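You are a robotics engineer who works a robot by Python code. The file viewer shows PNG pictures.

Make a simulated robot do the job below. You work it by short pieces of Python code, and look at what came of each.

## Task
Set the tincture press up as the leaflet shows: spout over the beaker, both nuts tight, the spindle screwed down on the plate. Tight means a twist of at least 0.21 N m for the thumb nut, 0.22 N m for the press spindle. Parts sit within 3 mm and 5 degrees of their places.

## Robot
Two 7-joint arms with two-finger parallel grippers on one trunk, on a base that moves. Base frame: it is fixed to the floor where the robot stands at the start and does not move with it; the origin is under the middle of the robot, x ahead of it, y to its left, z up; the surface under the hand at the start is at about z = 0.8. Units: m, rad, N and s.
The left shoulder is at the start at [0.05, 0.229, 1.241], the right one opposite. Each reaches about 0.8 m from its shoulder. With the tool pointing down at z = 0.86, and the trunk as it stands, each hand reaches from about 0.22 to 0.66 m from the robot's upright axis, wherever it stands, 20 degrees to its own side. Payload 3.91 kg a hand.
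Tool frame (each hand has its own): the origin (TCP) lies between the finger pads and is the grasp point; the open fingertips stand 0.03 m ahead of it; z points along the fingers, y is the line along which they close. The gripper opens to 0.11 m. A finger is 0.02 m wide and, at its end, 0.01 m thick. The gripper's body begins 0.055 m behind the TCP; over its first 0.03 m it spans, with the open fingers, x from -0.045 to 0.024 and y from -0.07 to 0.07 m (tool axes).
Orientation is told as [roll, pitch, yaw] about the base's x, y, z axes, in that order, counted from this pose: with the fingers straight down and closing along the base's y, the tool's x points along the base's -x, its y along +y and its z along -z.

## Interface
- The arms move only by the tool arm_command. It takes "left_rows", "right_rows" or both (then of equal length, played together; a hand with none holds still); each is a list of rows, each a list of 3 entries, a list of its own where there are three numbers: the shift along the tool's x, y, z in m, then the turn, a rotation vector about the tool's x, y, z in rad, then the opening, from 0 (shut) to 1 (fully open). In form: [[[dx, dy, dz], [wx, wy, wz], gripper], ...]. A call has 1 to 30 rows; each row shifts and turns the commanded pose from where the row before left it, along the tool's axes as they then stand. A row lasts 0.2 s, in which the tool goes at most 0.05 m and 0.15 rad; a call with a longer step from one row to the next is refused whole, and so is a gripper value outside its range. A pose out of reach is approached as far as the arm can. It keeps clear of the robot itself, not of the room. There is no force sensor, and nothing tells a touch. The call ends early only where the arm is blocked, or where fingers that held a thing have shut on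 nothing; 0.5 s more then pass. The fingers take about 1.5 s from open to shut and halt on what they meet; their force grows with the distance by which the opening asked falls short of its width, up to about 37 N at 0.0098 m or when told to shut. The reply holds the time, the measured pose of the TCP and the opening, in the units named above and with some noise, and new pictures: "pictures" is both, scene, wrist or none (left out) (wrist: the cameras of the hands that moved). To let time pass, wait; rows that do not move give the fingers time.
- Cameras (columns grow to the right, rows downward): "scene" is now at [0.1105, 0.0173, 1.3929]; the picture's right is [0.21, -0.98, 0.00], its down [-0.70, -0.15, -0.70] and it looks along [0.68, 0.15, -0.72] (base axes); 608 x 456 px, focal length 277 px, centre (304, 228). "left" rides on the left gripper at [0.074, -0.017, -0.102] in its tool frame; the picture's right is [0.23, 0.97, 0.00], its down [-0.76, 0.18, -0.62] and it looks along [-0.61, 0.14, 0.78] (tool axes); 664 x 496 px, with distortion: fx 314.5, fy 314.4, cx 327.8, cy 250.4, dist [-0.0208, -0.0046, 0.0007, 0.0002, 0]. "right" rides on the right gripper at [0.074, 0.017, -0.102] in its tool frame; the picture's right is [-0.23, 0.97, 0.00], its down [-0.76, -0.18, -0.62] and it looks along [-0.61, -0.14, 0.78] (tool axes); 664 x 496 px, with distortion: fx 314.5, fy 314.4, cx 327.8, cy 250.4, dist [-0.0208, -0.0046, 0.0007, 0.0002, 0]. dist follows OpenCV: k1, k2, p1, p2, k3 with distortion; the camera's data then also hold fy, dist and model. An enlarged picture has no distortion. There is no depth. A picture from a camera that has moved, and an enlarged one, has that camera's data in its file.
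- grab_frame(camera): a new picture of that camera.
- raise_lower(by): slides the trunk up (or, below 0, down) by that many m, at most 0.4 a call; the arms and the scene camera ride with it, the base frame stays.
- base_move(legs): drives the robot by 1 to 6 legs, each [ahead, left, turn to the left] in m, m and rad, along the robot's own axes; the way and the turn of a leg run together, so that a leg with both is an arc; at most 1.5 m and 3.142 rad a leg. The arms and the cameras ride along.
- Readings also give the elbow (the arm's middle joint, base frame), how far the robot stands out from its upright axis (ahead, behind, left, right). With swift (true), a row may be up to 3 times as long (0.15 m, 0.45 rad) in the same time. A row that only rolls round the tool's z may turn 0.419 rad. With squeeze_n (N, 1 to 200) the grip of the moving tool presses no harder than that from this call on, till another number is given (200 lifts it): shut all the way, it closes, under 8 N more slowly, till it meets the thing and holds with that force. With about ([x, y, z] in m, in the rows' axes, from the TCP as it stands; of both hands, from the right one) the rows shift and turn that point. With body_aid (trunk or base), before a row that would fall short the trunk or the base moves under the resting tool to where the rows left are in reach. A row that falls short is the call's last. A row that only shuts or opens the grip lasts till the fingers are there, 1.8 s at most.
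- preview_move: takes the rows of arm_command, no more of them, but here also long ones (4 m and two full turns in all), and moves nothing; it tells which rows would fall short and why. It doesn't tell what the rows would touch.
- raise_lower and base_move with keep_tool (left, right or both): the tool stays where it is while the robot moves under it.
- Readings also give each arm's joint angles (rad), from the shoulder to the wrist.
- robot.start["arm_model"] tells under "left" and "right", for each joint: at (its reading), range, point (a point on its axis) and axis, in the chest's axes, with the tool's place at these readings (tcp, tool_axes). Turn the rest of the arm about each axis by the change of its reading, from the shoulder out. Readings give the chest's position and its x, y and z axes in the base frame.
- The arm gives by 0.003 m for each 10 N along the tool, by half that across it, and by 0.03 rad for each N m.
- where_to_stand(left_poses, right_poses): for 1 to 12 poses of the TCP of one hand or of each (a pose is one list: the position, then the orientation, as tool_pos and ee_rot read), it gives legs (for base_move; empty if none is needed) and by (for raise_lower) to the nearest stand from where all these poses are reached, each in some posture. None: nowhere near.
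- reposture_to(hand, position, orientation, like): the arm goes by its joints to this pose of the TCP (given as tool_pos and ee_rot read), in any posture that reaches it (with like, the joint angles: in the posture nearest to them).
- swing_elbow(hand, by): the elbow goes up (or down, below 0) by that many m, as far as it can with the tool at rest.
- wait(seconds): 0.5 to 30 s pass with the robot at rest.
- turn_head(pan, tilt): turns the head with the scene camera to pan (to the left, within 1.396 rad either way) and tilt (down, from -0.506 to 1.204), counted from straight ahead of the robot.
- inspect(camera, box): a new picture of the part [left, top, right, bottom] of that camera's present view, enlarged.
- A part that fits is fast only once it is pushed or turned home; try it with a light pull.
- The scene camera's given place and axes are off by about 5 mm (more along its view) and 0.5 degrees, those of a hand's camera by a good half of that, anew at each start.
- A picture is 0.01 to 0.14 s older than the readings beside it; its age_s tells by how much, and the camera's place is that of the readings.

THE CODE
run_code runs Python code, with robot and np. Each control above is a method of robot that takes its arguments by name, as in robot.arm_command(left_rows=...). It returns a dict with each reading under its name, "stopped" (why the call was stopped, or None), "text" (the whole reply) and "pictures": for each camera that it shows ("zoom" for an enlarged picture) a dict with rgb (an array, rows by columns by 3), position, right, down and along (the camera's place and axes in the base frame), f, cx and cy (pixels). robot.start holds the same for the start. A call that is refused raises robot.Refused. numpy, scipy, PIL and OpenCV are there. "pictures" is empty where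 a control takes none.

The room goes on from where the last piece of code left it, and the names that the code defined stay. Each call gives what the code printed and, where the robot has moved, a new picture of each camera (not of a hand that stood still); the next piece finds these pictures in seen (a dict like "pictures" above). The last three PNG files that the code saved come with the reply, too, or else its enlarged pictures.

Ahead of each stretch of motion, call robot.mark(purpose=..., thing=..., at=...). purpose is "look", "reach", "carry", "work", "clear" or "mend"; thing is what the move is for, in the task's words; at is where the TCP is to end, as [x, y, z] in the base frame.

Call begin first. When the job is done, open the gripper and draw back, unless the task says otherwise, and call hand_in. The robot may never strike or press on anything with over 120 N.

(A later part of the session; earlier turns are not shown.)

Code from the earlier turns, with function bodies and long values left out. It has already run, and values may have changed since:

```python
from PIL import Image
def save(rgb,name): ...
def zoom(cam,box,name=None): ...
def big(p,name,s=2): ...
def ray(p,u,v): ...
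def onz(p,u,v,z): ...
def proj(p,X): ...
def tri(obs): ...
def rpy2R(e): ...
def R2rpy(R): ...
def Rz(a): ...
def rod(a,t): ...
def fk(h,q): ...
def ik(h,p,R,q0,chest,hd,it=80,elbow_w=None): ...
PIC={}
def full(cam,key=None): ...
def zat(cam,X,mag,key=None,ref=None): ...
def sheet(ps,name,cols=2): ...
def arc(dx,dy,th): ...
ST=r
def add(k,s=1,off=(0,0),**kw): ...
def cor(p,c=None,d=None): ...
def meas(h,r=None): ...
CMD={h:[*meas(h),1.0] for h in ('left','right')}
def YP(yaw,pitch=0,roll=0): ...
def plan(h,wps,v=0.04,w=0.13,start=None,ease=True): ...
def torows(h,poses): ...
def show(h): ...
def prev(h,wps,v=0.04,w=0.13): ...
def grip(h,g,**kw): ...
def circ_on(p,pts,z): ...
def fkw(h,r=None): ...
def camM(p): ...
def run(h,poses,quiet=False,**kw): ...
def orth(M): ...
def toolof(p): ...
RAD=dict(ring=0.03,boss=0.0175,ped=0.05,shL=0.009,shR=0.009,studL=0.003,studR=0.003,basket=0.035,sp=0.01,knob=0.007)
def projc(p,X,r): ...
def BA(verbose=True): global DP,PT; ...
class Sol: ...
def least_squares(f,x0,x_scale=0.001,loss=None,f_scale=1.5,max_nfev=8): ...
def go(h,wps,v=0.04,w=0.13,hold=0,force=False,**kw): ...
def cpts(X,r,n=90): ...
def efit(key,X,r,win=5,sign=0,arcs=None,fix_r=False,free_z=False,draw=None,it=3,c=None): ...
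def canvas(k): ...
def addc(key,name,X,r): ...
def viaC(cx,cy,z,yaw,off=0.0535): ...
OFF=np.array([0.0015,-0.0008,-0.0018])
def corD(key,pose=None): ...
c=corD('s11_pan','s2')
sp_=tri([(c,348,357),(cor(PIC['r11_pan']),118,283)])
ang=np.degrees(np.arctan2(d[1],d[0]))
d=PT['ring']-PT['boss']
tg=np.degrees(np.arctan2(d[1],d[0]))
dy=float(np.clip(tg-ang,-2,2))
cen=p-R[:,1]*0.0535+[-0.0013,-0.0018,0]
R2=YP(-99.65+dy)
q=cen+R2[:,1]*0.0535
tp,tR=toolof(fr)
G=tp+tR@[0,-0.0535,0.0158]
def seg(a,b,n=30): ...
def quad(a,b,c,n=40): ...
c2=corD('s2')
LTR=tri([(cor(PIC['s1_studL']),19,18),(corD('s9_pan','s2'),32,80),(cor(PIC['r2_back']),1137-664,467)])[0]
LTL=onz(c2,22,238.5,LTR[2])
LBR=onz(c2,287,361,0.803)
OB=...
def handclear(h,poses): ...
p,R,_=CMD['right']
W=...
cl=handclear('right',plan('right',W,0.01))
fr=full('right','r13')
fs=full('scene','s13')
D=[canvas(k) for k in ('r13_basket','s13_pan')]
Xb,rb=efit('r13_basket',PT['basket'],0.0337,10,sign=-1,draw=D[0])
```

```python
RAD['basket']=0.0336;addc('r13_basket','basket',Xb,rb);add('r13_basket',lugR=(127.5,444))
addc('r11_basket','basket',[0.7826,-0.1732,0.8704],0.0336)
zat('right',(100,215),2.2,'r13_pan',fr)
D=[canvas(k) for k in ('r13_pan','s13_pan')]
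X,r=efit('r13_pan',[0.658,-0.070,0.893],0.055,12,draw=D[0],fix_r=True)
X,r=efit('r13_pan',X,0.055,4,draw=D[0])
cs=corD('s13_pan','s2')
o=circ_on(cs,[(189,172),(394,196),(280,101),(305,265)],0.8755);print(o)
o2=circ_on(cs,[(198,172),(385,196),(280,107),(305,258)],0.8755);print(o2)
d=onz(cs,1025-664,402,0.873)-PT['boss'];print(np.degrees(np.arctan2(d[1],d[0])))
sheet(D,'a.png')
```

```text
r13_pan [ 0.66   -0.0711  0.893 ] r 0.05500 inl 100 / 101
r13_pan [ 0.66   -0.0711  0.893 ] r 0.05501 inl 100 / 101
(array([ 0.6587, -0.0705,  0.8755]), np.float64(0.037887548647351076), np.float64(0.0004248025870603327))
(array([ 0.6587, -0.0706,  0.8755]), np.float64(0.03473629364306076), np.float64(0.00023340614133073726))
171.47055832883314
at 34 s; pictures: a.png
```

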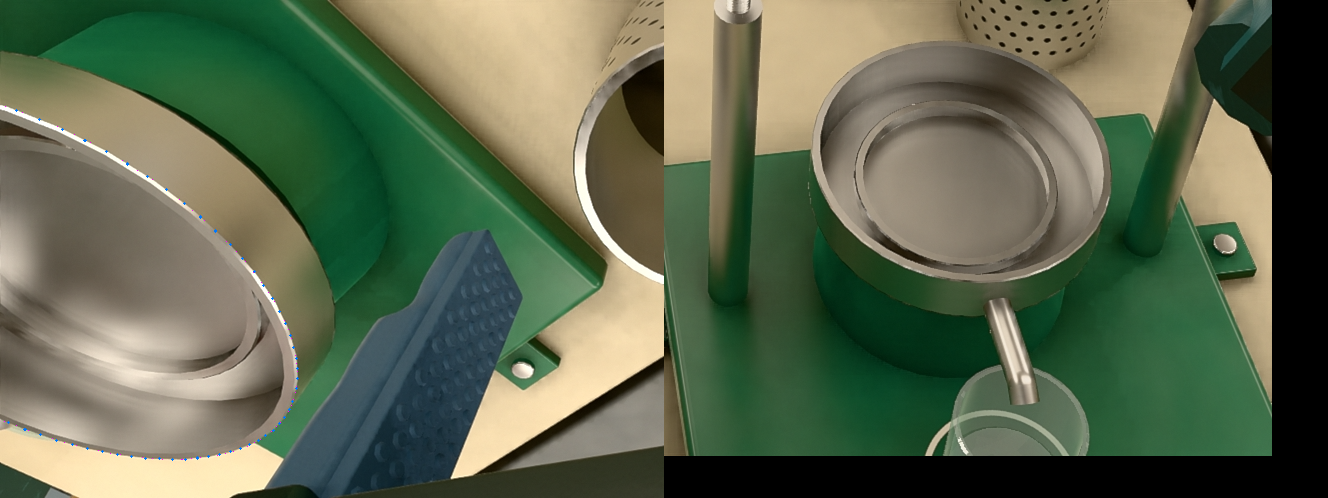

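```python
RAD['panF']=0.055;addc('r13_pan','panF',X,0.055)
PIC['s2_13']=dict(PIC['s13_pan']);PIC['s2_13'].update({k:PIC['s2'][k] for k in ('position','right','down','along')})
u,v=projc(cs,np.array([0.6567,-0.0694,0.8945]),0.055);add('s2_13',panF=(u,v))
p,R,_=CMD['right']
go('right',[(p+[0.0012,0,-0.0417],None,0.78)],v=0.025,pictures='none')
grip('right',0,squeeze_n=25,pictures='none')
fr=full('right','r14');tp,tR=toolof(fr);print(tp)
zat('right',PT['basket'],1.8,'r14_basket',fr);D=[canvas('r14_basket')]
Xb,_=efit('r14_basket',PT['basket'],0.0336,12,sign=-1,draw=D[0],free_z=True);print(tR.T@(Xb-tp))
assert 0.06<ST['right_gripper_width']<0.07
OFF=np.array([0.0018,-0.0015,-0.002])
robot.mark(purpose="carry",thing="basket",at=[0.6585,-0.0703,0.948])
p=CMD['right'][0]
W=[(p+[-0.004,0.006,0.06],None,None),([0.735,-0.10,0.995],None,None),([0.675,-0.073,1.0],None,None),(np.array([0.6585,-0.0703,0.98])-OFF,None,None),(np.array([0.6585,-0.0703,0.963])-OFF,None,None)]
cl=handclear('right',[(a,b,0.62) for a,b,g in plan('right',W,0.005)]);print(cl)
assert min(v[0] for v in cl.values())>0.01
go('right',W,v=0.025,hold=1)
fr=full('right','r15');fs=full('scene','s15');print(toolof(fr)[0])
D+=[zat('right',PT['boss']+[0,0,0.04],1.8,'r15_b',fr),zat('scene',PT['boss']+[0,0,0.04],6,'s15_b',fs)]
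sheet(D,'a.png')
```

```text
right t 34.7 pos [ 0.7835 -0.1749  0.8774] rpy [  -0.4    -0.11 -125.31] w 0.0875 | meas-cmd mm [ 0.8 -2.4 -2.7] deg [ 0.14  0.39 -0.31] 
   q [1.052, 1.454, -1.56, 1.501, -1.592, 1.07, -0.45] elbow [0.5482, -0.286, 1.213] chest [0.2216, 0.1523, 1.241] stopped None
   fk-cmd mm [-0.3 -1.4 -2.9] deg [ 0.08  0.48 -0.21]
right t 36.1 pos [ 0.7834 -0.1744  0.8773] rpy [  -0.29   -0.06 -125.19] w 0.0672 | meas-cmd mm [ 0.7 -1.9 -2.8] deg [ 0.12  0.27 -0.19] 
   q [1.052, 1.454, -1.56, 1.503, -1.593, 1.068, -0.449] elbow [0.5452, -0.2863, 1.2161] chest [0.2216, 0.1524, 1.241] stopped None
   fk-cmd mm [-0.3 -0.5 -2.9] deg [ 0.14  0.38 -0.14]
[ 0.7837 -0.1735  0.878 ]
r14_basket [ 0.7839 -0.1737  0.8704] r 0.03360 inl 124 / 180
[-0.      0.0003  0.0076]
{'neb': (0.036, 1), 'postL': (0.045, 4), 'studL': (0.047, 3), 'postR': (0.041, 0), 'studR': (0.028, 0)}
right t 39.1 pos [ 0.6576 -0.0691  0.963 ] rpy [  -0.29   -0.17 -125.19] w 0.0674 | meas-cmd mm [ 0.9 -0.3 -2. ] deg [ 0.02  0.33 -0.19] 
   q [1.082, 1.642, -1.435, 2.224, -1.758, 1.274, 0.11] elbow [0.5066, -0.3071, 1.2447] chest [0.2217, 0.1523, 1.241] stopped None
   fk-cmd mm [ 0.3 -0.7 -2.4] deg [ 0.06  0.3  -0.15]
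[ 0.6583 -0.0685  0.9635]
at 39 s; pictures: scene, right, a.png
```

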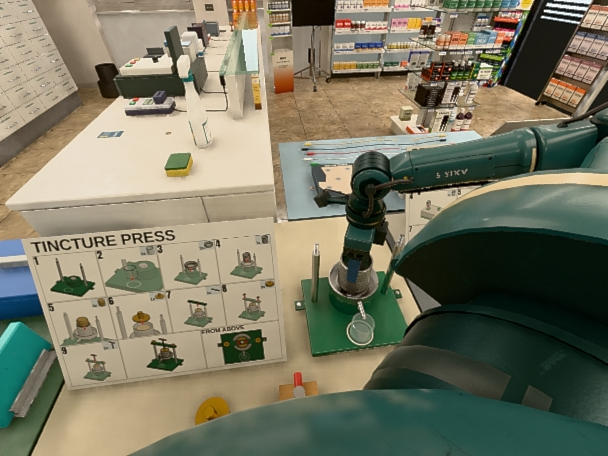

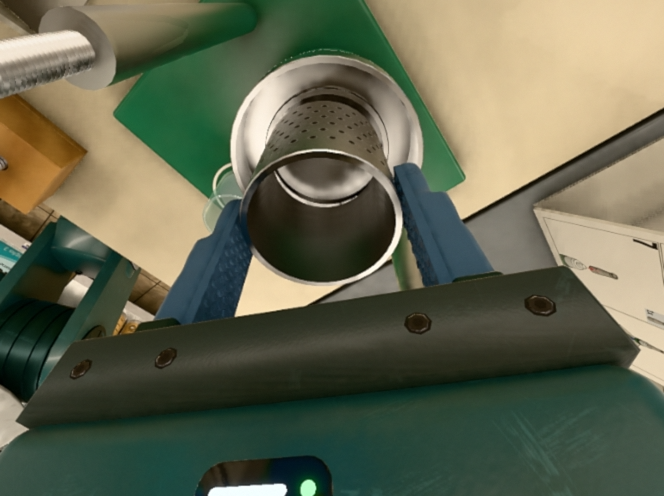

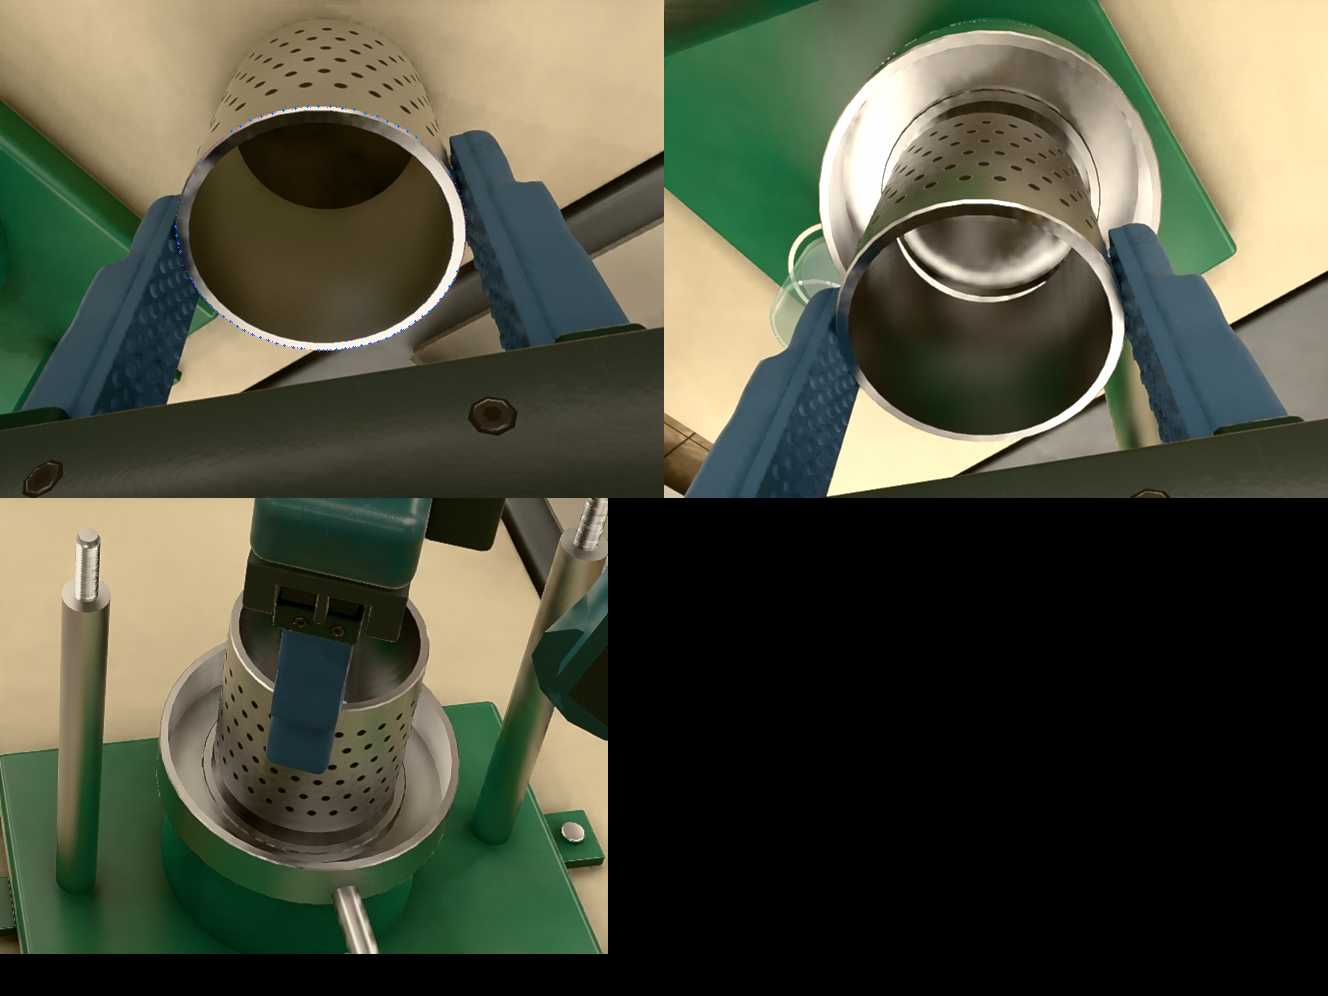

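```python
zat('right',(326,140),3,'r15_c',fr);zat('right',(85,50),4,'r15_sh',fr)
D=[canvas(k) for k in ('r15_b','r15_c','r15_sh','s15_b')];tp,tR=toolof(fr)
Xp,_=efit('r15_b',[0.6585,-0.0703,0.893],0.055,8,draw=D[0],free_z=True,arcs=[(150,15)])
Xt,_=efit('r15_b',tp+tR@[0,0.0003,0.0076],0.0336,4,draw=D[0],free_z=True)
Xr,rr=efit('r15_c',[Xp[0],Xp[1],Xp[2]-0.0175],0.0375,5,sign=-1,draw=D[1],arcs=[(60,130),(190,350)])
for hh in (0.068,0.07,0.072):
    Xo,ro=efit('r15_c',Xt-[0,0,hh],0.0306,8,sign=-1,arcs=[(25,155)],draw=D[1] if hh==0.07 else None)
cs=corD('s15_b','s2')
efit('s15_b',Xt,0.0336,4,draw=D[3],c=cs,fix_r=True,arcs=[(340,65),(130,190)])
efit('s15_b',Xt-[0,0,0.07],0.0336,4,draw=D[3],c=cs,fix_r=True,arcs=[(30,170)])
sheet(D,'a.png');print(Xp-Xt)
```

```text
r15_b [ 0.6591 -0.0702  0.8904] r 0.05500 inl 95 / 109
r15_b [ 0.6577 -0.0693  0.9551] r 0.03360 inl 145 / 180
r15_c [ 0.6584 -0.0708  0.8729] r 0.03798 inl 100 / 113
r15_c [ 0.6585 -0.0688  0.8871] r 0.03075 inl 60 / 67
r15_c [ 0.6578 -0.0693  0.8851] r 0.03109 inl 60 / 67
r15_c [ 0.6572 -0.0698  0.8831] r 0.03145 inl 60 / 67
s15_b [ 0.6566 -0.0696  0.9551] r 0.03360 inl 64 / 82
s15_b [ 0.6572 -0.0699  0.8851] r 0.03360 inl 63 / 65
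[ 0.0013 -0.0009 -0.0647]
at 39 s; pictures: a.png
```

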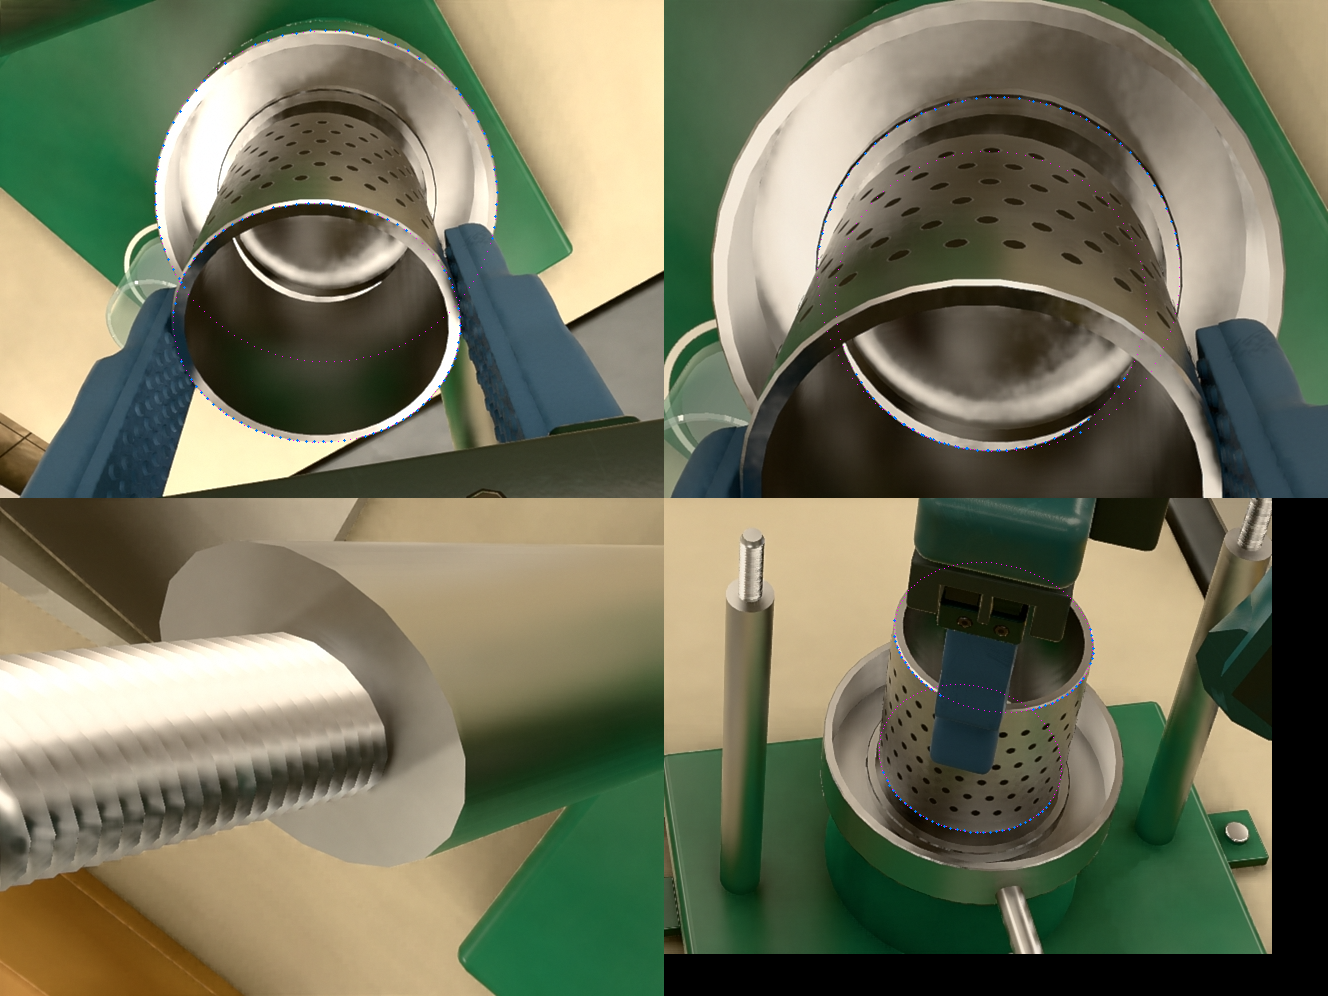

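```python
add('r15_sh',shL=(313.5,205.5));addc('r15_b','panF',Xp,0.055)
p,R,_=CMD['right'];q=p+[0.0013,-0.0008,0]
go('right',[(q-[0,0,0.006],None,None),(q-[0,0,0.017],None,None)],v=0.006,hold=1,pictures='none')
fr=full('right','r16');fs=full('scene','s16');tp,tR=toolof(fr);print(tp)
zat('right',PT['boss']+[0,0,0.04],1.8,'r16_b',fr),zat('scene',PT['boss']+[0,0,0.04],6,'s16_b',fs)
D=[canvas(k) for k in ('r16_b','s16_b')]
Xp,_=efit('r16_b',[0.6585,-0.0703,0.892],0.055,8,draw=D[0],free_z=True,arcs=[(160,355)])
Xt,_=efit('r16_b',tp+tR@[0,0.0003,0.0082],0.0336,4,draw=D[0],free_z=True);print(Xp-Xt,tR.T@(Xt-tp))
sheet(D,'a.png')
```

```text
right t 40.4 pos [ 0.6597 -0.0697  0.9485] rpy [  -0.29   -0.17 -125.19] w 0.0674 | meas-cmd mm [ 1.7 -0.1  0.5] deg [ 0.02  0.33 -0.19] 
   q [1.052, 1.623, -1.457, 2.199, -1.789, 1.234, 0.113] elbow [0.5084, -0.3063, 1.243] chest [0.2213, 0.1524, 1.2411] stopped None
   fk-cmd mm [ 0.  -1.1 -0.8] deg [ 0.    0.39 -0.19]
[ 0.6599 -0.069   0.9488]
r16_b [ 0.6595 -0.0701  0.8912] r 0.05500 inl 75 / 92
r16_b [ 0.6593 -0.0698  0.9403] r 0.03360 inl 147 / 180
[ 0.0003 -0.0003 -0.0491] [-0.001   0.      0.0085]
at 40 s; pictures: scene, right, a.png
```

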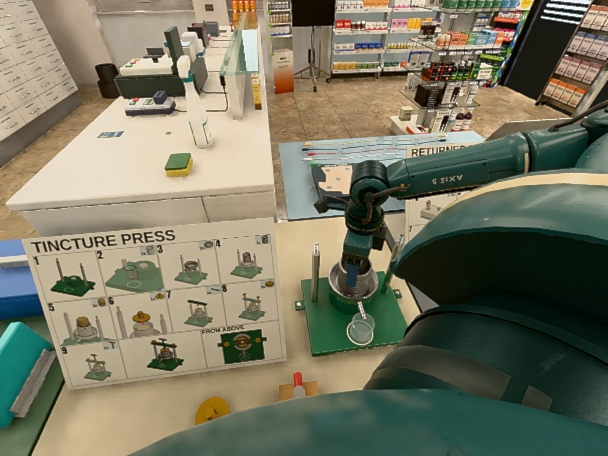

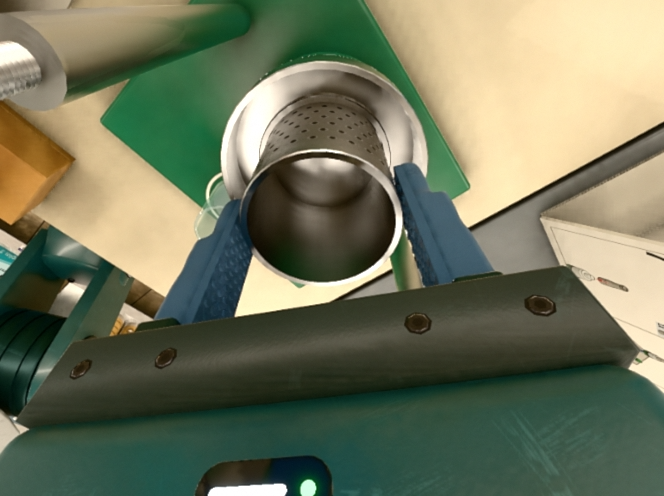

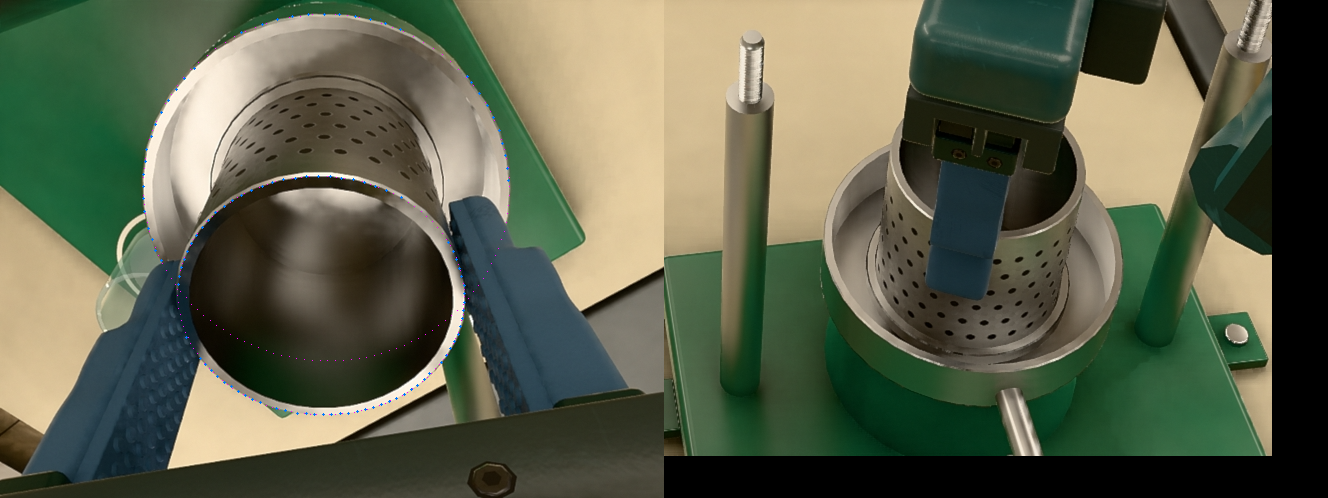

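```python
BA(False)
p,R,_=CMD['right'];OFF=np.array([0.001,-0.001,-0.002])
OB['basket']=(cpts([0.6588,-0.0703,0.939],0.032,40),0.002);OB['spindle']=(seg([0.44,0.114,0.895],[0.503,0.104,0.895]),0.01)
W=[(p+[-0.001,0.001,0.04],None,0.8),([0.625,-0.02,1.05],YP(-108),0.55),([0.59,0.10,1.045],YP(-88),0.42),([0.527,0.225,0.97],YP(-66),0.4),(np.array([0.5098,0.2632,0.895])-OFF,YP(-60),0.4)]
cl=handclear('right',plan('right',W,0.005,start=(p,R,0.8))[6:]);print(cl)
def armclear(h,poses,chest=None,hd=None,q=None,show_=False):
    chest=np.array(ST['chest position']) if chest is None else np.array(chest);hd=np.arctan2(ST['chest axes'][0][1],ST['chest axes'][0][0]) if hd is None else hd
    q=ST[h+'_joint angles'] if q is None else q;out={}
    for p,R,g in poses:
        q,e,P=ik(h,p,R,q,chest,hd);A=np.r_[seg(P[1],P[3],12),seg(P[3],P[5],12)]
        for n,(Q,r) in OB.items(): out[n]=min(out.get(n,9),round(float(np.linalg.norm(A[:,None]-Q[None],axis=2).min()-r-0.055),3))
        if show_: print(p,q.round(2),P[3],round(e,4))
    return {k:v for k,v in out.items() if v<0.12},q
print(armclear('right',plan('right',W+[([0.5098,0.2632,0.84],None,None)]),show_=True));prev('right',W+[([0.5098,0.2632,0.84],None,None)])
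```

```text
scene [-0.0008  0.003   0.0031 -0.0003 -0.0005  0.0081] [0.001  0.0017 0.0017 0.0016 0.0014 0.0015]
left [-0.0008  0.0001 -0.0054 -0.0025 -0.0054 -0.002 ] [0.0015 0.0015 0.0021 0.0025 0.0027 0.0019]
right [ 0.0027  0.0004  0.0033  0.0014 -0.0005 -0.0032] [0.0005 0.0013 0.0016 0.0013 0.0014 0.0014]
basket [ 0.7829 -0.1739  0.87  ] [0.0005 0.0005 0.0022]
beaker [ 0.8897 -0.1968  0.8442] [0.0007 0.0006 0.0023]
boss [ 0.6591 -0.0702  0.8665] [0.0004 0.0004 0.0022]
knob [0.5103 0.263  0.8303] [0.0008 0.0009 0.0026]
lugL [0.6795 0.0502 0.8091] [0.0005 0.0005 0.0022]
lugR [ 0.6387 -0.1905  0.8091] [0.0005 0.0004 0.0022]
nut1 [0.9499 0.1536 0.8169] [0.0019 0.0007 0.0027]
pan [ 0.841  -0.0534  0.8349] [0.0008 0.0008 0.0025]
panF [ 0.6583 -0.0704  0.8919] [0.0004 0.0004 0.0021]
panring [ 0.8425 -0.0541  0.8177] [0.0008 0.0008 0.0025]
ped [ 0.6591 -0.0702  0.8594] [0.0004 0.0004 0.0022]
ring [ 0.5686 -0.0548  0.819 ] [0.0005 0.0004 0.0022]
shL [0.6734 0.0136 0.9854] [0.0004 0.0004 0.0021]
shR [ 0.6448 -0.154   0.9854] [0.0005 0.0004 0.0021]
sp [0.4719 0.109  0.9035] [0.0006 0.0006 0.0023]
spout [0.8249 0.0353 0.8154] [0.0008 0.001  0.0024]
studL [0.6734 0.0136 1.0134] [0.0004 0.0004 0.0021]
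studR [ 0.6448 -0.154   1.0134] [0.0005 0.0004 0.0021]
rms 0.521824335101692 [(('s2_back', 'shL'), array([-0. , -2.4])), (('r2_press', 'boss'), array([-0.9,  2.3]))]
{'leaf': (0.035, 4), 'postL': (0.031, 4), 'studL': (0.009, 4), 'postR': (0.054, 0), 'studR': (0.035, 0), 'basket': (0.009, 4)}
[ 0.6578 -0.0694  0.9674] [ 1.08  1.65 -1.42  2.23 -1.75  1.29  0.11] [ 0.502  -0.311   1.2454] 0.0
[ 0.6538 -0.0646  1.0053] [ 1.15  1.67 -1.35  2.28 -1.67  1.39  0.09] [ 0.4952 -0.3141  1.2501] 0.0
[ 0.6408 -0.0468  1.0341] [ 1.2   1.65 -1.28  2.34 -1.61  1.49  0.05] [ 0.5006 -0.3116  1.2485] 0.0
[ 0.6277 -0.0254  1.0492] [ 1.23  1.59 -1.24  2.39 -1.57  1.56  0.02] [ 0.5153 -0.3042  1.2433] 0.0
[0.6154 0.0074 1.0496] [ 1.24  1.47 -1.23  2.43 -1.59  1.6   0.05] [ 0.546  -0.285   1.2312] 0.0
[0.6057 0.045  1.0483] [ 1.25  1.31 -1.24  2.43 -1.61  1.65  0.1 ] [ 0.5822 -0.2539  1.2162] 0.0
[0.5958 0.0825 1.0463] [ 1.26  1.14 -1.25  2.41 -1.63  1.69  0.14] [ 0.6139 -0.2157  1.2025] 0.0
[0.5824 0.1185 1.0418] [ 1.27  0.98 -1.28  2.39 -1.66  1.71  0.16] [ 0.6382 -0.174   1.1905] 0.0
[0.5665 0.1513 1.0287] [ 1.26  0.84 -1.33  2.35 -1.72  1.72  0.17] [ 0.6532 -0.1335  1.1769] 0.0
[0.5505 0.1811 1.0098] [ 1.23  0.71 -1.39  2.31 -1.79  1.71  0.16] [ 0.6603 -0.0962  1.1621] 0.0
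[0.5354 0.2085 0.9868] [ 1.2   0.6  -1.45  2.25 -1.86  1.69  0.13] [ 0.6612 -0.0628  1.1467] 0.0
[0.5229 0.2336 0.96  ] [ 1.17  0.5  -1.51  2.17 -1.94  1.66  0.08] [ 0.6575 -0.0345  1.1311] 0.0
[0.5131 0.2549 0.9292] [ 1.12  0.42 -1.57  2.08 -2.01  1.61  0.04] [ 0.6504 -0.0125  1.1154] 0.0
[0.5088 0.2642 0.8924] [ 1.07  0.38 -1.63  2.   -2.09  1.55 -0.01] [ 0.642  -0.0048  1.0991] 0.0
[0.5093 0.2637 0.8536] [ 1.02  0.38 -1.68  1.92 -2.16  1.47 -0.04] [ 0.6337 -0.007   1.0837] 0.0
[0.5098 0.2632 0.84  ] [ 1.    0.37 -1.69  1.89 -2.19  1.45 -0.05] [ 0.6307 -0.0077  1.0786] 0.0
({'leaf': 0.044, 'postL': 0.043, 'studL': 0.023, 'postR': 0.112, 'studR': 0.101, 'basket': 0.087, 'spindle': 0.107}, array([ 0.9973,  0.3745, -1.6916,  1.8918, -2.1867,  1.4466, -0.0487]))
16 every row is in reach
at 40 s; pictures: scene
```

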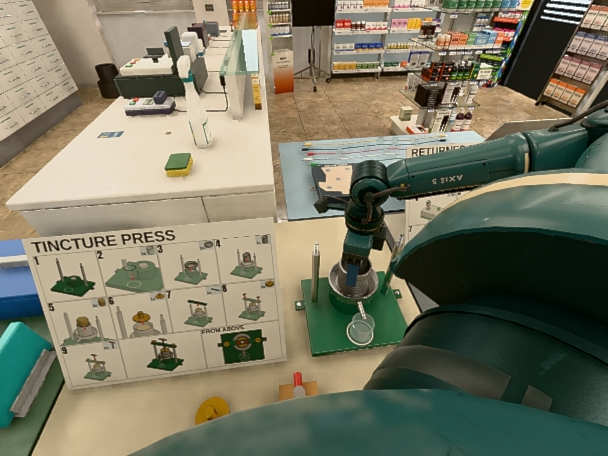

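```python
p,R,_=CMD['right']
W=[(p+[-0.001,0.001,0.04],None,0.78),([0.622,-0.035,1.045],YP(-110),0.55),([0.585,0.11,1.045],YP(-88),0.42)]
print(handclear('right',plan('right',W,0.005,start=(p,R,0.78))[6:]))
robot.mark(purpose="clear",thing="basket",at=[0.658,-0.069,0.99])
grip('right',0.78,pictures='none',quiet=True)
robot.mark(purpose="reach",thing="plate",at=[0.5103,0.263,0.84])
go('right',W,v=0.035,pictures='none')
ST=robot.base_move(legs=[[0,0,-0.63]],keep_tool='right');print(ST['text']);show('right')
```

```text
{'leaf': (0.043, 4), 'postL': (0.031, 4), 'studL': (0.018, 4), 'postR': (0.053, 0), 'studR': (0.035, 0), 'basket': (0.009, 4)}
right t 43.7 pos [0.5889 0.1097 1.0449] rpy [ -0.06   0.11 -88.52] w 0.0461 | meas-cmd mm [ 3.9 -0.3 -0.1] deg [ 0.11  0.06 -0.52] 
   q [1.333, 1.033, -1.339, 2.391, -1.634, 1.677, 0.199] elbow [0.6353, -0.1862, 1.2057] chest [0.2226, 0.153, 1.2409] stopped None
   fk-cmd mm [ 3.   0.1 -0.4] deg [ 0.01  0.01 -0.5 ]
t: 49.2
left_tool_pos: [0.5961, 0.3384, 1.2056]
left_ee_rot: [-0.001, 0.0, -0.176]
left_gripper_width: 0.1101
left_joint angles: [-0.269, 2.281, 0.595, 2.154, -0.874, 1.381, -2.314]
left_elbow: [0.4248, 0.5796, 1.4397]
right_tool_pos: [0.5891, 0.1092, 1.0449]
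right_ee_rot: [-0.005, 0.0, -1.543]
right_gripper_width: 0.0461
right_joint angles: [1.422, 0.218, -1.442, 1.822, -1.681, 1.702, -0.185]
right_elbow: [0.525, -0.182, 1.1968]
trunk travel left (down, up): [-0.461, 0.042]
robot x, y, heading: [0.224, 0.1491, -0.177]
stands out: [0.428, 0.295, 0.53, 0.328]
chest position: [0.2226, 0.1533, 1.2411]
chest axes: [[0.9846, -0.1749, 0.0], [0.1749, 0.9846, -0.0001], [0.0, 0.0001, 1.0]]
head pan, tilt: [-0.749, 0.75]
right t 49.2 pos [0.5891 0.1092 1.0449] rpy [ -0.29   0.   -88.41] w 0.0461 | meas-cmd mm [ 4.1 -0.8 -0.1] deg [-0.01  0.29 -0.41] 
   q [1.422, 0.218, -1.442, 1.822, -1.681, 1.702, -0.185] elbow [0.525, -0.182, 1.1968] chest [0.2226, 0.1533, 1.2411] stopped None
at 49 s; pictures: scene, right, left
```

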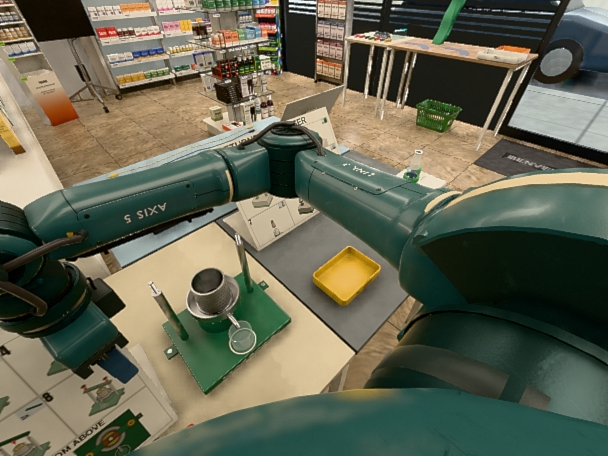

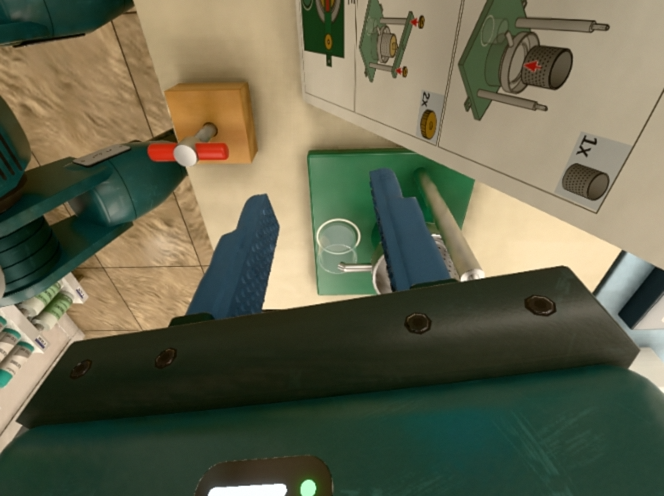

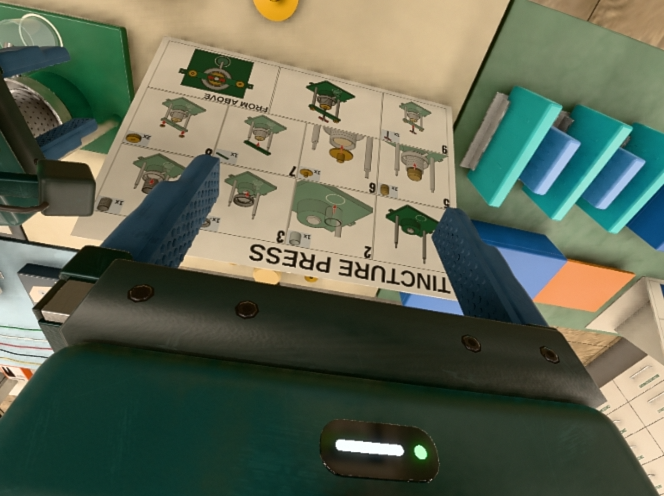

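```python
fr=full('right','r17');fl=full('left','l17');fs=full('scene','s17')
sheet([zat('right',(110,160),2,'r17_base',fr),zat('right',(200,135),4.5,'r17_sp',fr),zat('left',(330,285),3,'l17_back',fl),zat('scene',(215,305),3.3,'s17_press',fs)],'a.png')
for z in (0,0.1,0.2,0.3):
    print(z,[ (onz(fr,u,v,z)[:2]-[0.2226,0.1533]).round(3) for u,v in ((187,178),(150,142),(120,230),(135,10),(100,25),(60,40))])
```

```text
0 [array([-0.287, -0.395]), array([-0.355, -0.232]), array([-0.707, -0.567]), array([-0.189,  0.139]), array([-0.315,  0.13 ]), array([-0.465,  0.125])]
0.1 [array([-0.228, -0.358]), array([-0.291, -0.209]), array([-0.612, -0.515]), array([-0.139,  0.129]), array([-0.254,  0.121]), array([-0.391,  0.116])]
0.2 [array([-0.17 , -0.321]), array([-0.227, -0.187]), array([-0.517, -0.463]), array([-0.089,  0.12 ]), array([-0.194,  0.112]), array([-0.317,  0.108])]
0.3 [array([-0.112, -0.283]), array([-0.162, -0.164]), array([-0.422, -0.411]), array([-0.04 ,  0.111]), array([-0.133,  0.104]), array([-0.244,  0.1  ])]
at 49 s; pictures: a.png
```

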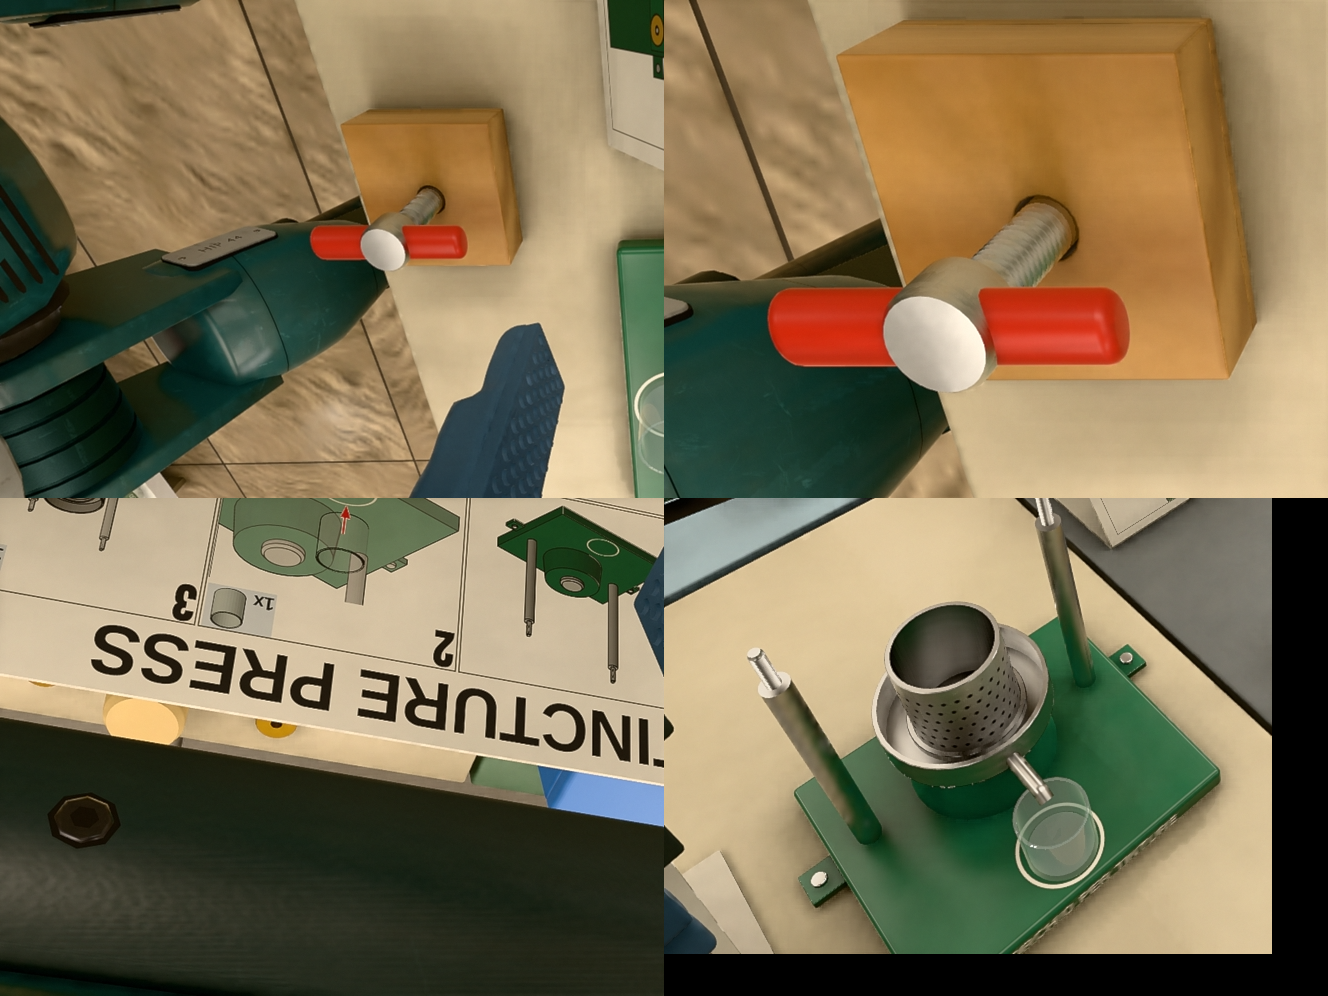

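```python
def inrobot(p,c,hd):
    q=dict(p);C=Rz(hd);q['position']=C.T@(p['position']-[c[0],c[1],0])
    for k in ('right','down','along'): q[k]=C.T@p[k]
    return q
A_=inrobot(cor(PIC['r15']),[0.2217,0.1523],0.4555);B_=inrobot(cor(PIC['r17']),[0.2226,0.1533],-0.1758)
print(tri([(A_,53,222),(B_,70,157)]),tri([(A_,140,270),(B_,135,222)]))
def crop(p,box,s): 
    im=Image.fromarray(np.asarray(p['rgb']).astype(np.uint8)).crop(box);return np.array(im.resize((im.width*s,im.height*s),Image.LANCZOS))
sheet([crop(PIC['r15'],(0,180,220,440),3),crop(PIC['r17'],(0,0,220,340),3)],'a.png')
hd=-0.1758
for h,Ps in (('left',[[0.99,0.317,1.05,0,0,0]]),('left',[[0.95,0.23,1.1,0,0,0]]),('left',[[0.9,0.23,1.1,0,0,0]]),('left',[[1.0,0.15,1.1,0,0,0]]),('left',[[0.99,0.317,0.835,0,0,0]]),('left',[[0.95,0.23,0.88,0,0,0]]),('left',[[0.95,0.15,0.835,0,0,0]]),('left',[[0.95,0.15,0.835,0,0,0],[0.95,0.15,1.2,0,0,0]]),('left',[[0.85,0.3,0.835,0,0,0]]),('right',[[0.95,0.23,1.1,0,0,0]])):
    r=robot.where_to_stand(**{h+'_poses':Ps});L=r.get('legs');print(h,Ps,r['text'].replace('\n',' '))
```

```text
(array([ 0.0157, -0.0635,  0.7142]), [0.0194, 0.0194]) (array([ 0.0217, -0.1912,  0.7222]), [0.0211, 0.0211])
left [[0.99, 0.317, 1.05, 0, 0, 0]] legs: [[0.0, 0.075, 0.0], [0.0, 0.0, -0.524]] by: -0.1
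left [[0.95, 0.23, 1.1, 0, 0, 0]] legs: [[0.0, 0.15, 0.0], [0.0, 0.0, -1.571]] by: -0.1
left [[0.9, 0.23, 1.1, 0, 0, 0]] legs: [[0.0, 0.0, -0.524]] by: -0.1
left [[1.0, 0.15, 1.1, 0, 0, 0]] legs: [[0.0, 0.15, 0.0], [0.0, 0.0, -1.571]] by: -0.1
left [[0.99, 0.317, 0.835, 0, 0, 0]] legs: [[0.0, 0.075, 0.0], [0.0, 0.0, -0.524]] by: -0.2
left [[0.95, 0.23, 0.88, 0, 0, 0]] legs: [[0.0, 0.15, 0.0], [0.0, 0.0, -1.571]] by: -0.1
left [[0.95, 0.15, 0.835, 0, 0, 0]] legs: [[0.0, 0.15, 0.0], [0.0, 0.0, -1.571]] by: -0.2
left [[0.95, 0.15, 0.835, 0, 0, 0], [0.95, 0.15, 1.2, 0, 0, 0]] legs: [[0.0, 0.15, 0.0], [0.0, 0.0, -1.571]] by: -0.1
left [[0.85, 0.3, 0.835, 0, 0, 0]] legs: [[0.075, 0.075, 0.0]] by: -0.1
right [[0.95, 0.23, 1.1, 0, 0, 0]] legs: [[0.0, 0.075, 0.0], [0.0, 0.0, 1.571]] by: -0.1
at 49 s; pictures: scene, a.png
```

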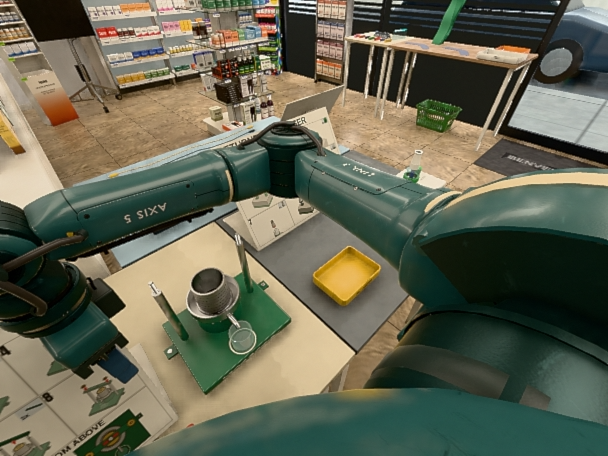

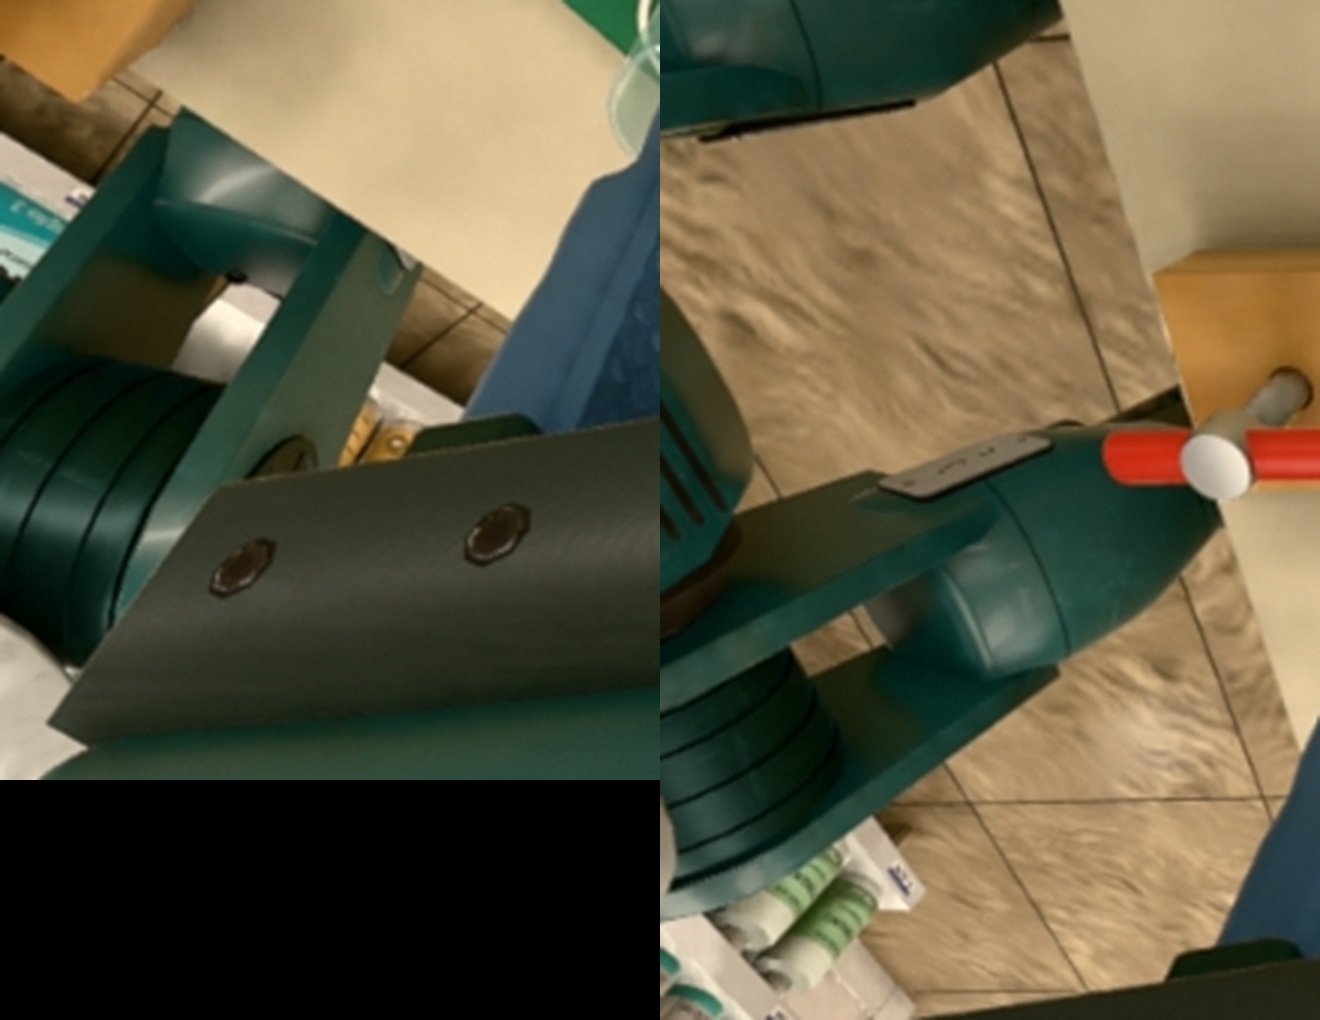

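```python
def line3(p1,l1,p2,l2):
    o1,a=ray(p1,*l1[0]);b=ray(p1,*l1[1])[1];n=np.cross(a,b);out=[]
    for uv in l2:
        o,d=ray(p2,*uv);out.append(o+d*((o1-o)@n)/(d@n))
    return out
print('outer front edge',line3(A_,[(122,256),(72,342)],B_,[(133,224),(28,296)]))
print('inner front edge',line3(A_,[(115,250),(45,360)],B_,[(130,222),(20,286)]))
for u,v in ((135,10),(170,130),(205,240)): X=onz(cor(fr),u,v,0.799);print('edge',X,(X[:2]-[0.2226,0.1533])@[0.986,-0.168])
add('r17_sp',sp=(935-664,344));add('s17_press',studL=(755-664,654-498),shL=(774-664,685-498),lugL=(819-664,880-498),lugR=(1126.5-664,657-498))
CMD['right']=[*meas('right'),0.42];OFF=np.zeros(3)
W=[([0.527,0.225,0.97],YP(-78),0.4),([0.5103,0.263,0.89],YP(-75),0.4)]
print(handclear('right',plan('right',W+[([0.5103,0.263,0.84],None,None)],0.005)),armclear('right',plan('right',W+[([0.5103,0.263,0.84],None,None)]),show_=True));prev('right',W+[([0.5103,0.263,0.84],None,None)])
```

```text
outer front edge [array([ 0.0443, -0.1802,  0.7244]), array([-0.0053, -0.1753,  0.8886])]
inner front edge [array([ 0.0473, -0.171 ,  0.7325]), array([-0.006 , -0.1591,  0.8876])]
edge [0.433  0.2142 0.799 ] 0.19724136327811448
edge [0.412  0.1095 0.799 ] 0.194107385399588
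edge [ 0.3849 -0.0378  0.799 ] 0.19217555969863467
[0.5802 0.1251 1.0402] [ 1.42  0.18 -1.45  1.82 -1.69  1.69 -0.17] [ 0.5264 -0.1685  1.1957] 0.0
[0.5631 0.1559 1.0269] [ 1.39  0.09 -1.49  1.81 -1.72  1.68 -0.14] [ 0.5318 -0.1417  1.1883] 0.0
[0.5474 0.1847 1.0086] [ 1.37  0.   -1.53  1.78 -1.76  1.65 -0.13] [ 0.5342 -0.1149  1.1785] 0.0
[0.5337 0.2111 0.9855] [ 1.33 -0.08 -1.58  1.73 -1.81  1.62 -0.13] [ 0.5333 -0.0894  1.1666] 0.0
[0.5228 0.2343 0.958 ] [ 1.28 -0.15 -1.64  1.67 -1.86  1.57 -0.14] [ 0.5293 -0.0663  1.1529] 0.0
[0.5144 0.2533 0.9267] [ 1.23 -0.21 -1.71  1.59 -1.91  1.52 -0.16] [ 0.5228 -0.0464  1.1379] 0.0
[0.5103 0.263  0.8908] [ 1.17 -0.25 -1.77  1.52 -1.96  1.46 -0.18] [ 0.5147 -0.0349  1.1214] 0.0
[0.5103 0.263  0.8532] [ 1.11 -0.26 -1.83  1.44 -2.    1.39 -0.21] [ 0.5065 -0.0313  1.1047] 0.0
[0.5103 0.263  0.84  ] [ 1.09 -0.26 -1.85  1.41 -2.02  1.37 -0.22] [ 0.5032 -0.0296  1.0989] 0.0
{'leaf': (0.036, 4)} ({'spindle': 0.103}, array([ 1.0863, -0.2592, -1.8529,  1.4116, -2.0179,  1.3679, -0.2243]))
9 every row is in reach
at 49 s; pictures: scene
```

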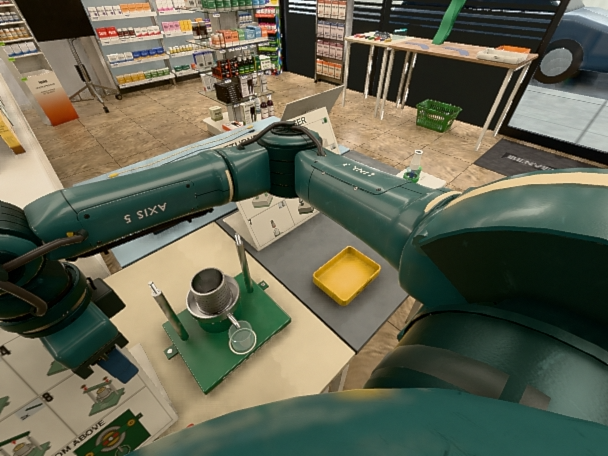

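```python
W=[([0.535,0.175,0.965],YP(-82),0.4),([0.512,0.25,0.905],YP(-76),0.4),([0.5103,0.263,0.878],YP(-75),0.4)]
print(handclear('right',plan('right',W,0.005)))
go('right',W,v=0.035,hold=1)
fr=full('right','r18');tp,tR=toolof(fr);print(tp)
zat('right',PT['knob']-[0,0,0.012],3.2,'r18_plate',fr);D=[canvas('r18_plate')]
Xk,rk=efit('r18_plate',PT['knob'],0.0072,10,draw=D[0])
Xd,rd=efit('r18_plate',[Xk[0],Xk[1],0.804],0.03,10,draw=D[0])
sheet(D,'a.png',1)
```

```text
{'leaf': (0.044, 4), 'spindle': (0.055, 4)}
right t 51.8 pos [0.5101 0.2634 0.8761] rpy [  0.06   0.   -74.94] w 0.0435 | meas-cmd mm [-0.2  0.4 -1.9] deg [ 0.01 -0.06  0.06] 
   q [1.133, -0.253, -1.791, 1.482, -1.986, 1.442, -0.199] elbow [0.5104, -0.0337, 1.111] chest [0.2227, 0.1532, 1.2411] stopped None
   fk-cmd mm [-0.6  1.2 -3.1] deg [-0.11  0.02  0.03]
[0.5104 0.2646 0.8763]
r18_plate [0.5111 0.2631 0.8303] r 0.00801 inl 162 / 180
r18_plate [0.5111 0.2621 0.804 ] r 0.03034 inl 168 / 180
at 52 s; pictures: scene, right, a.png
```

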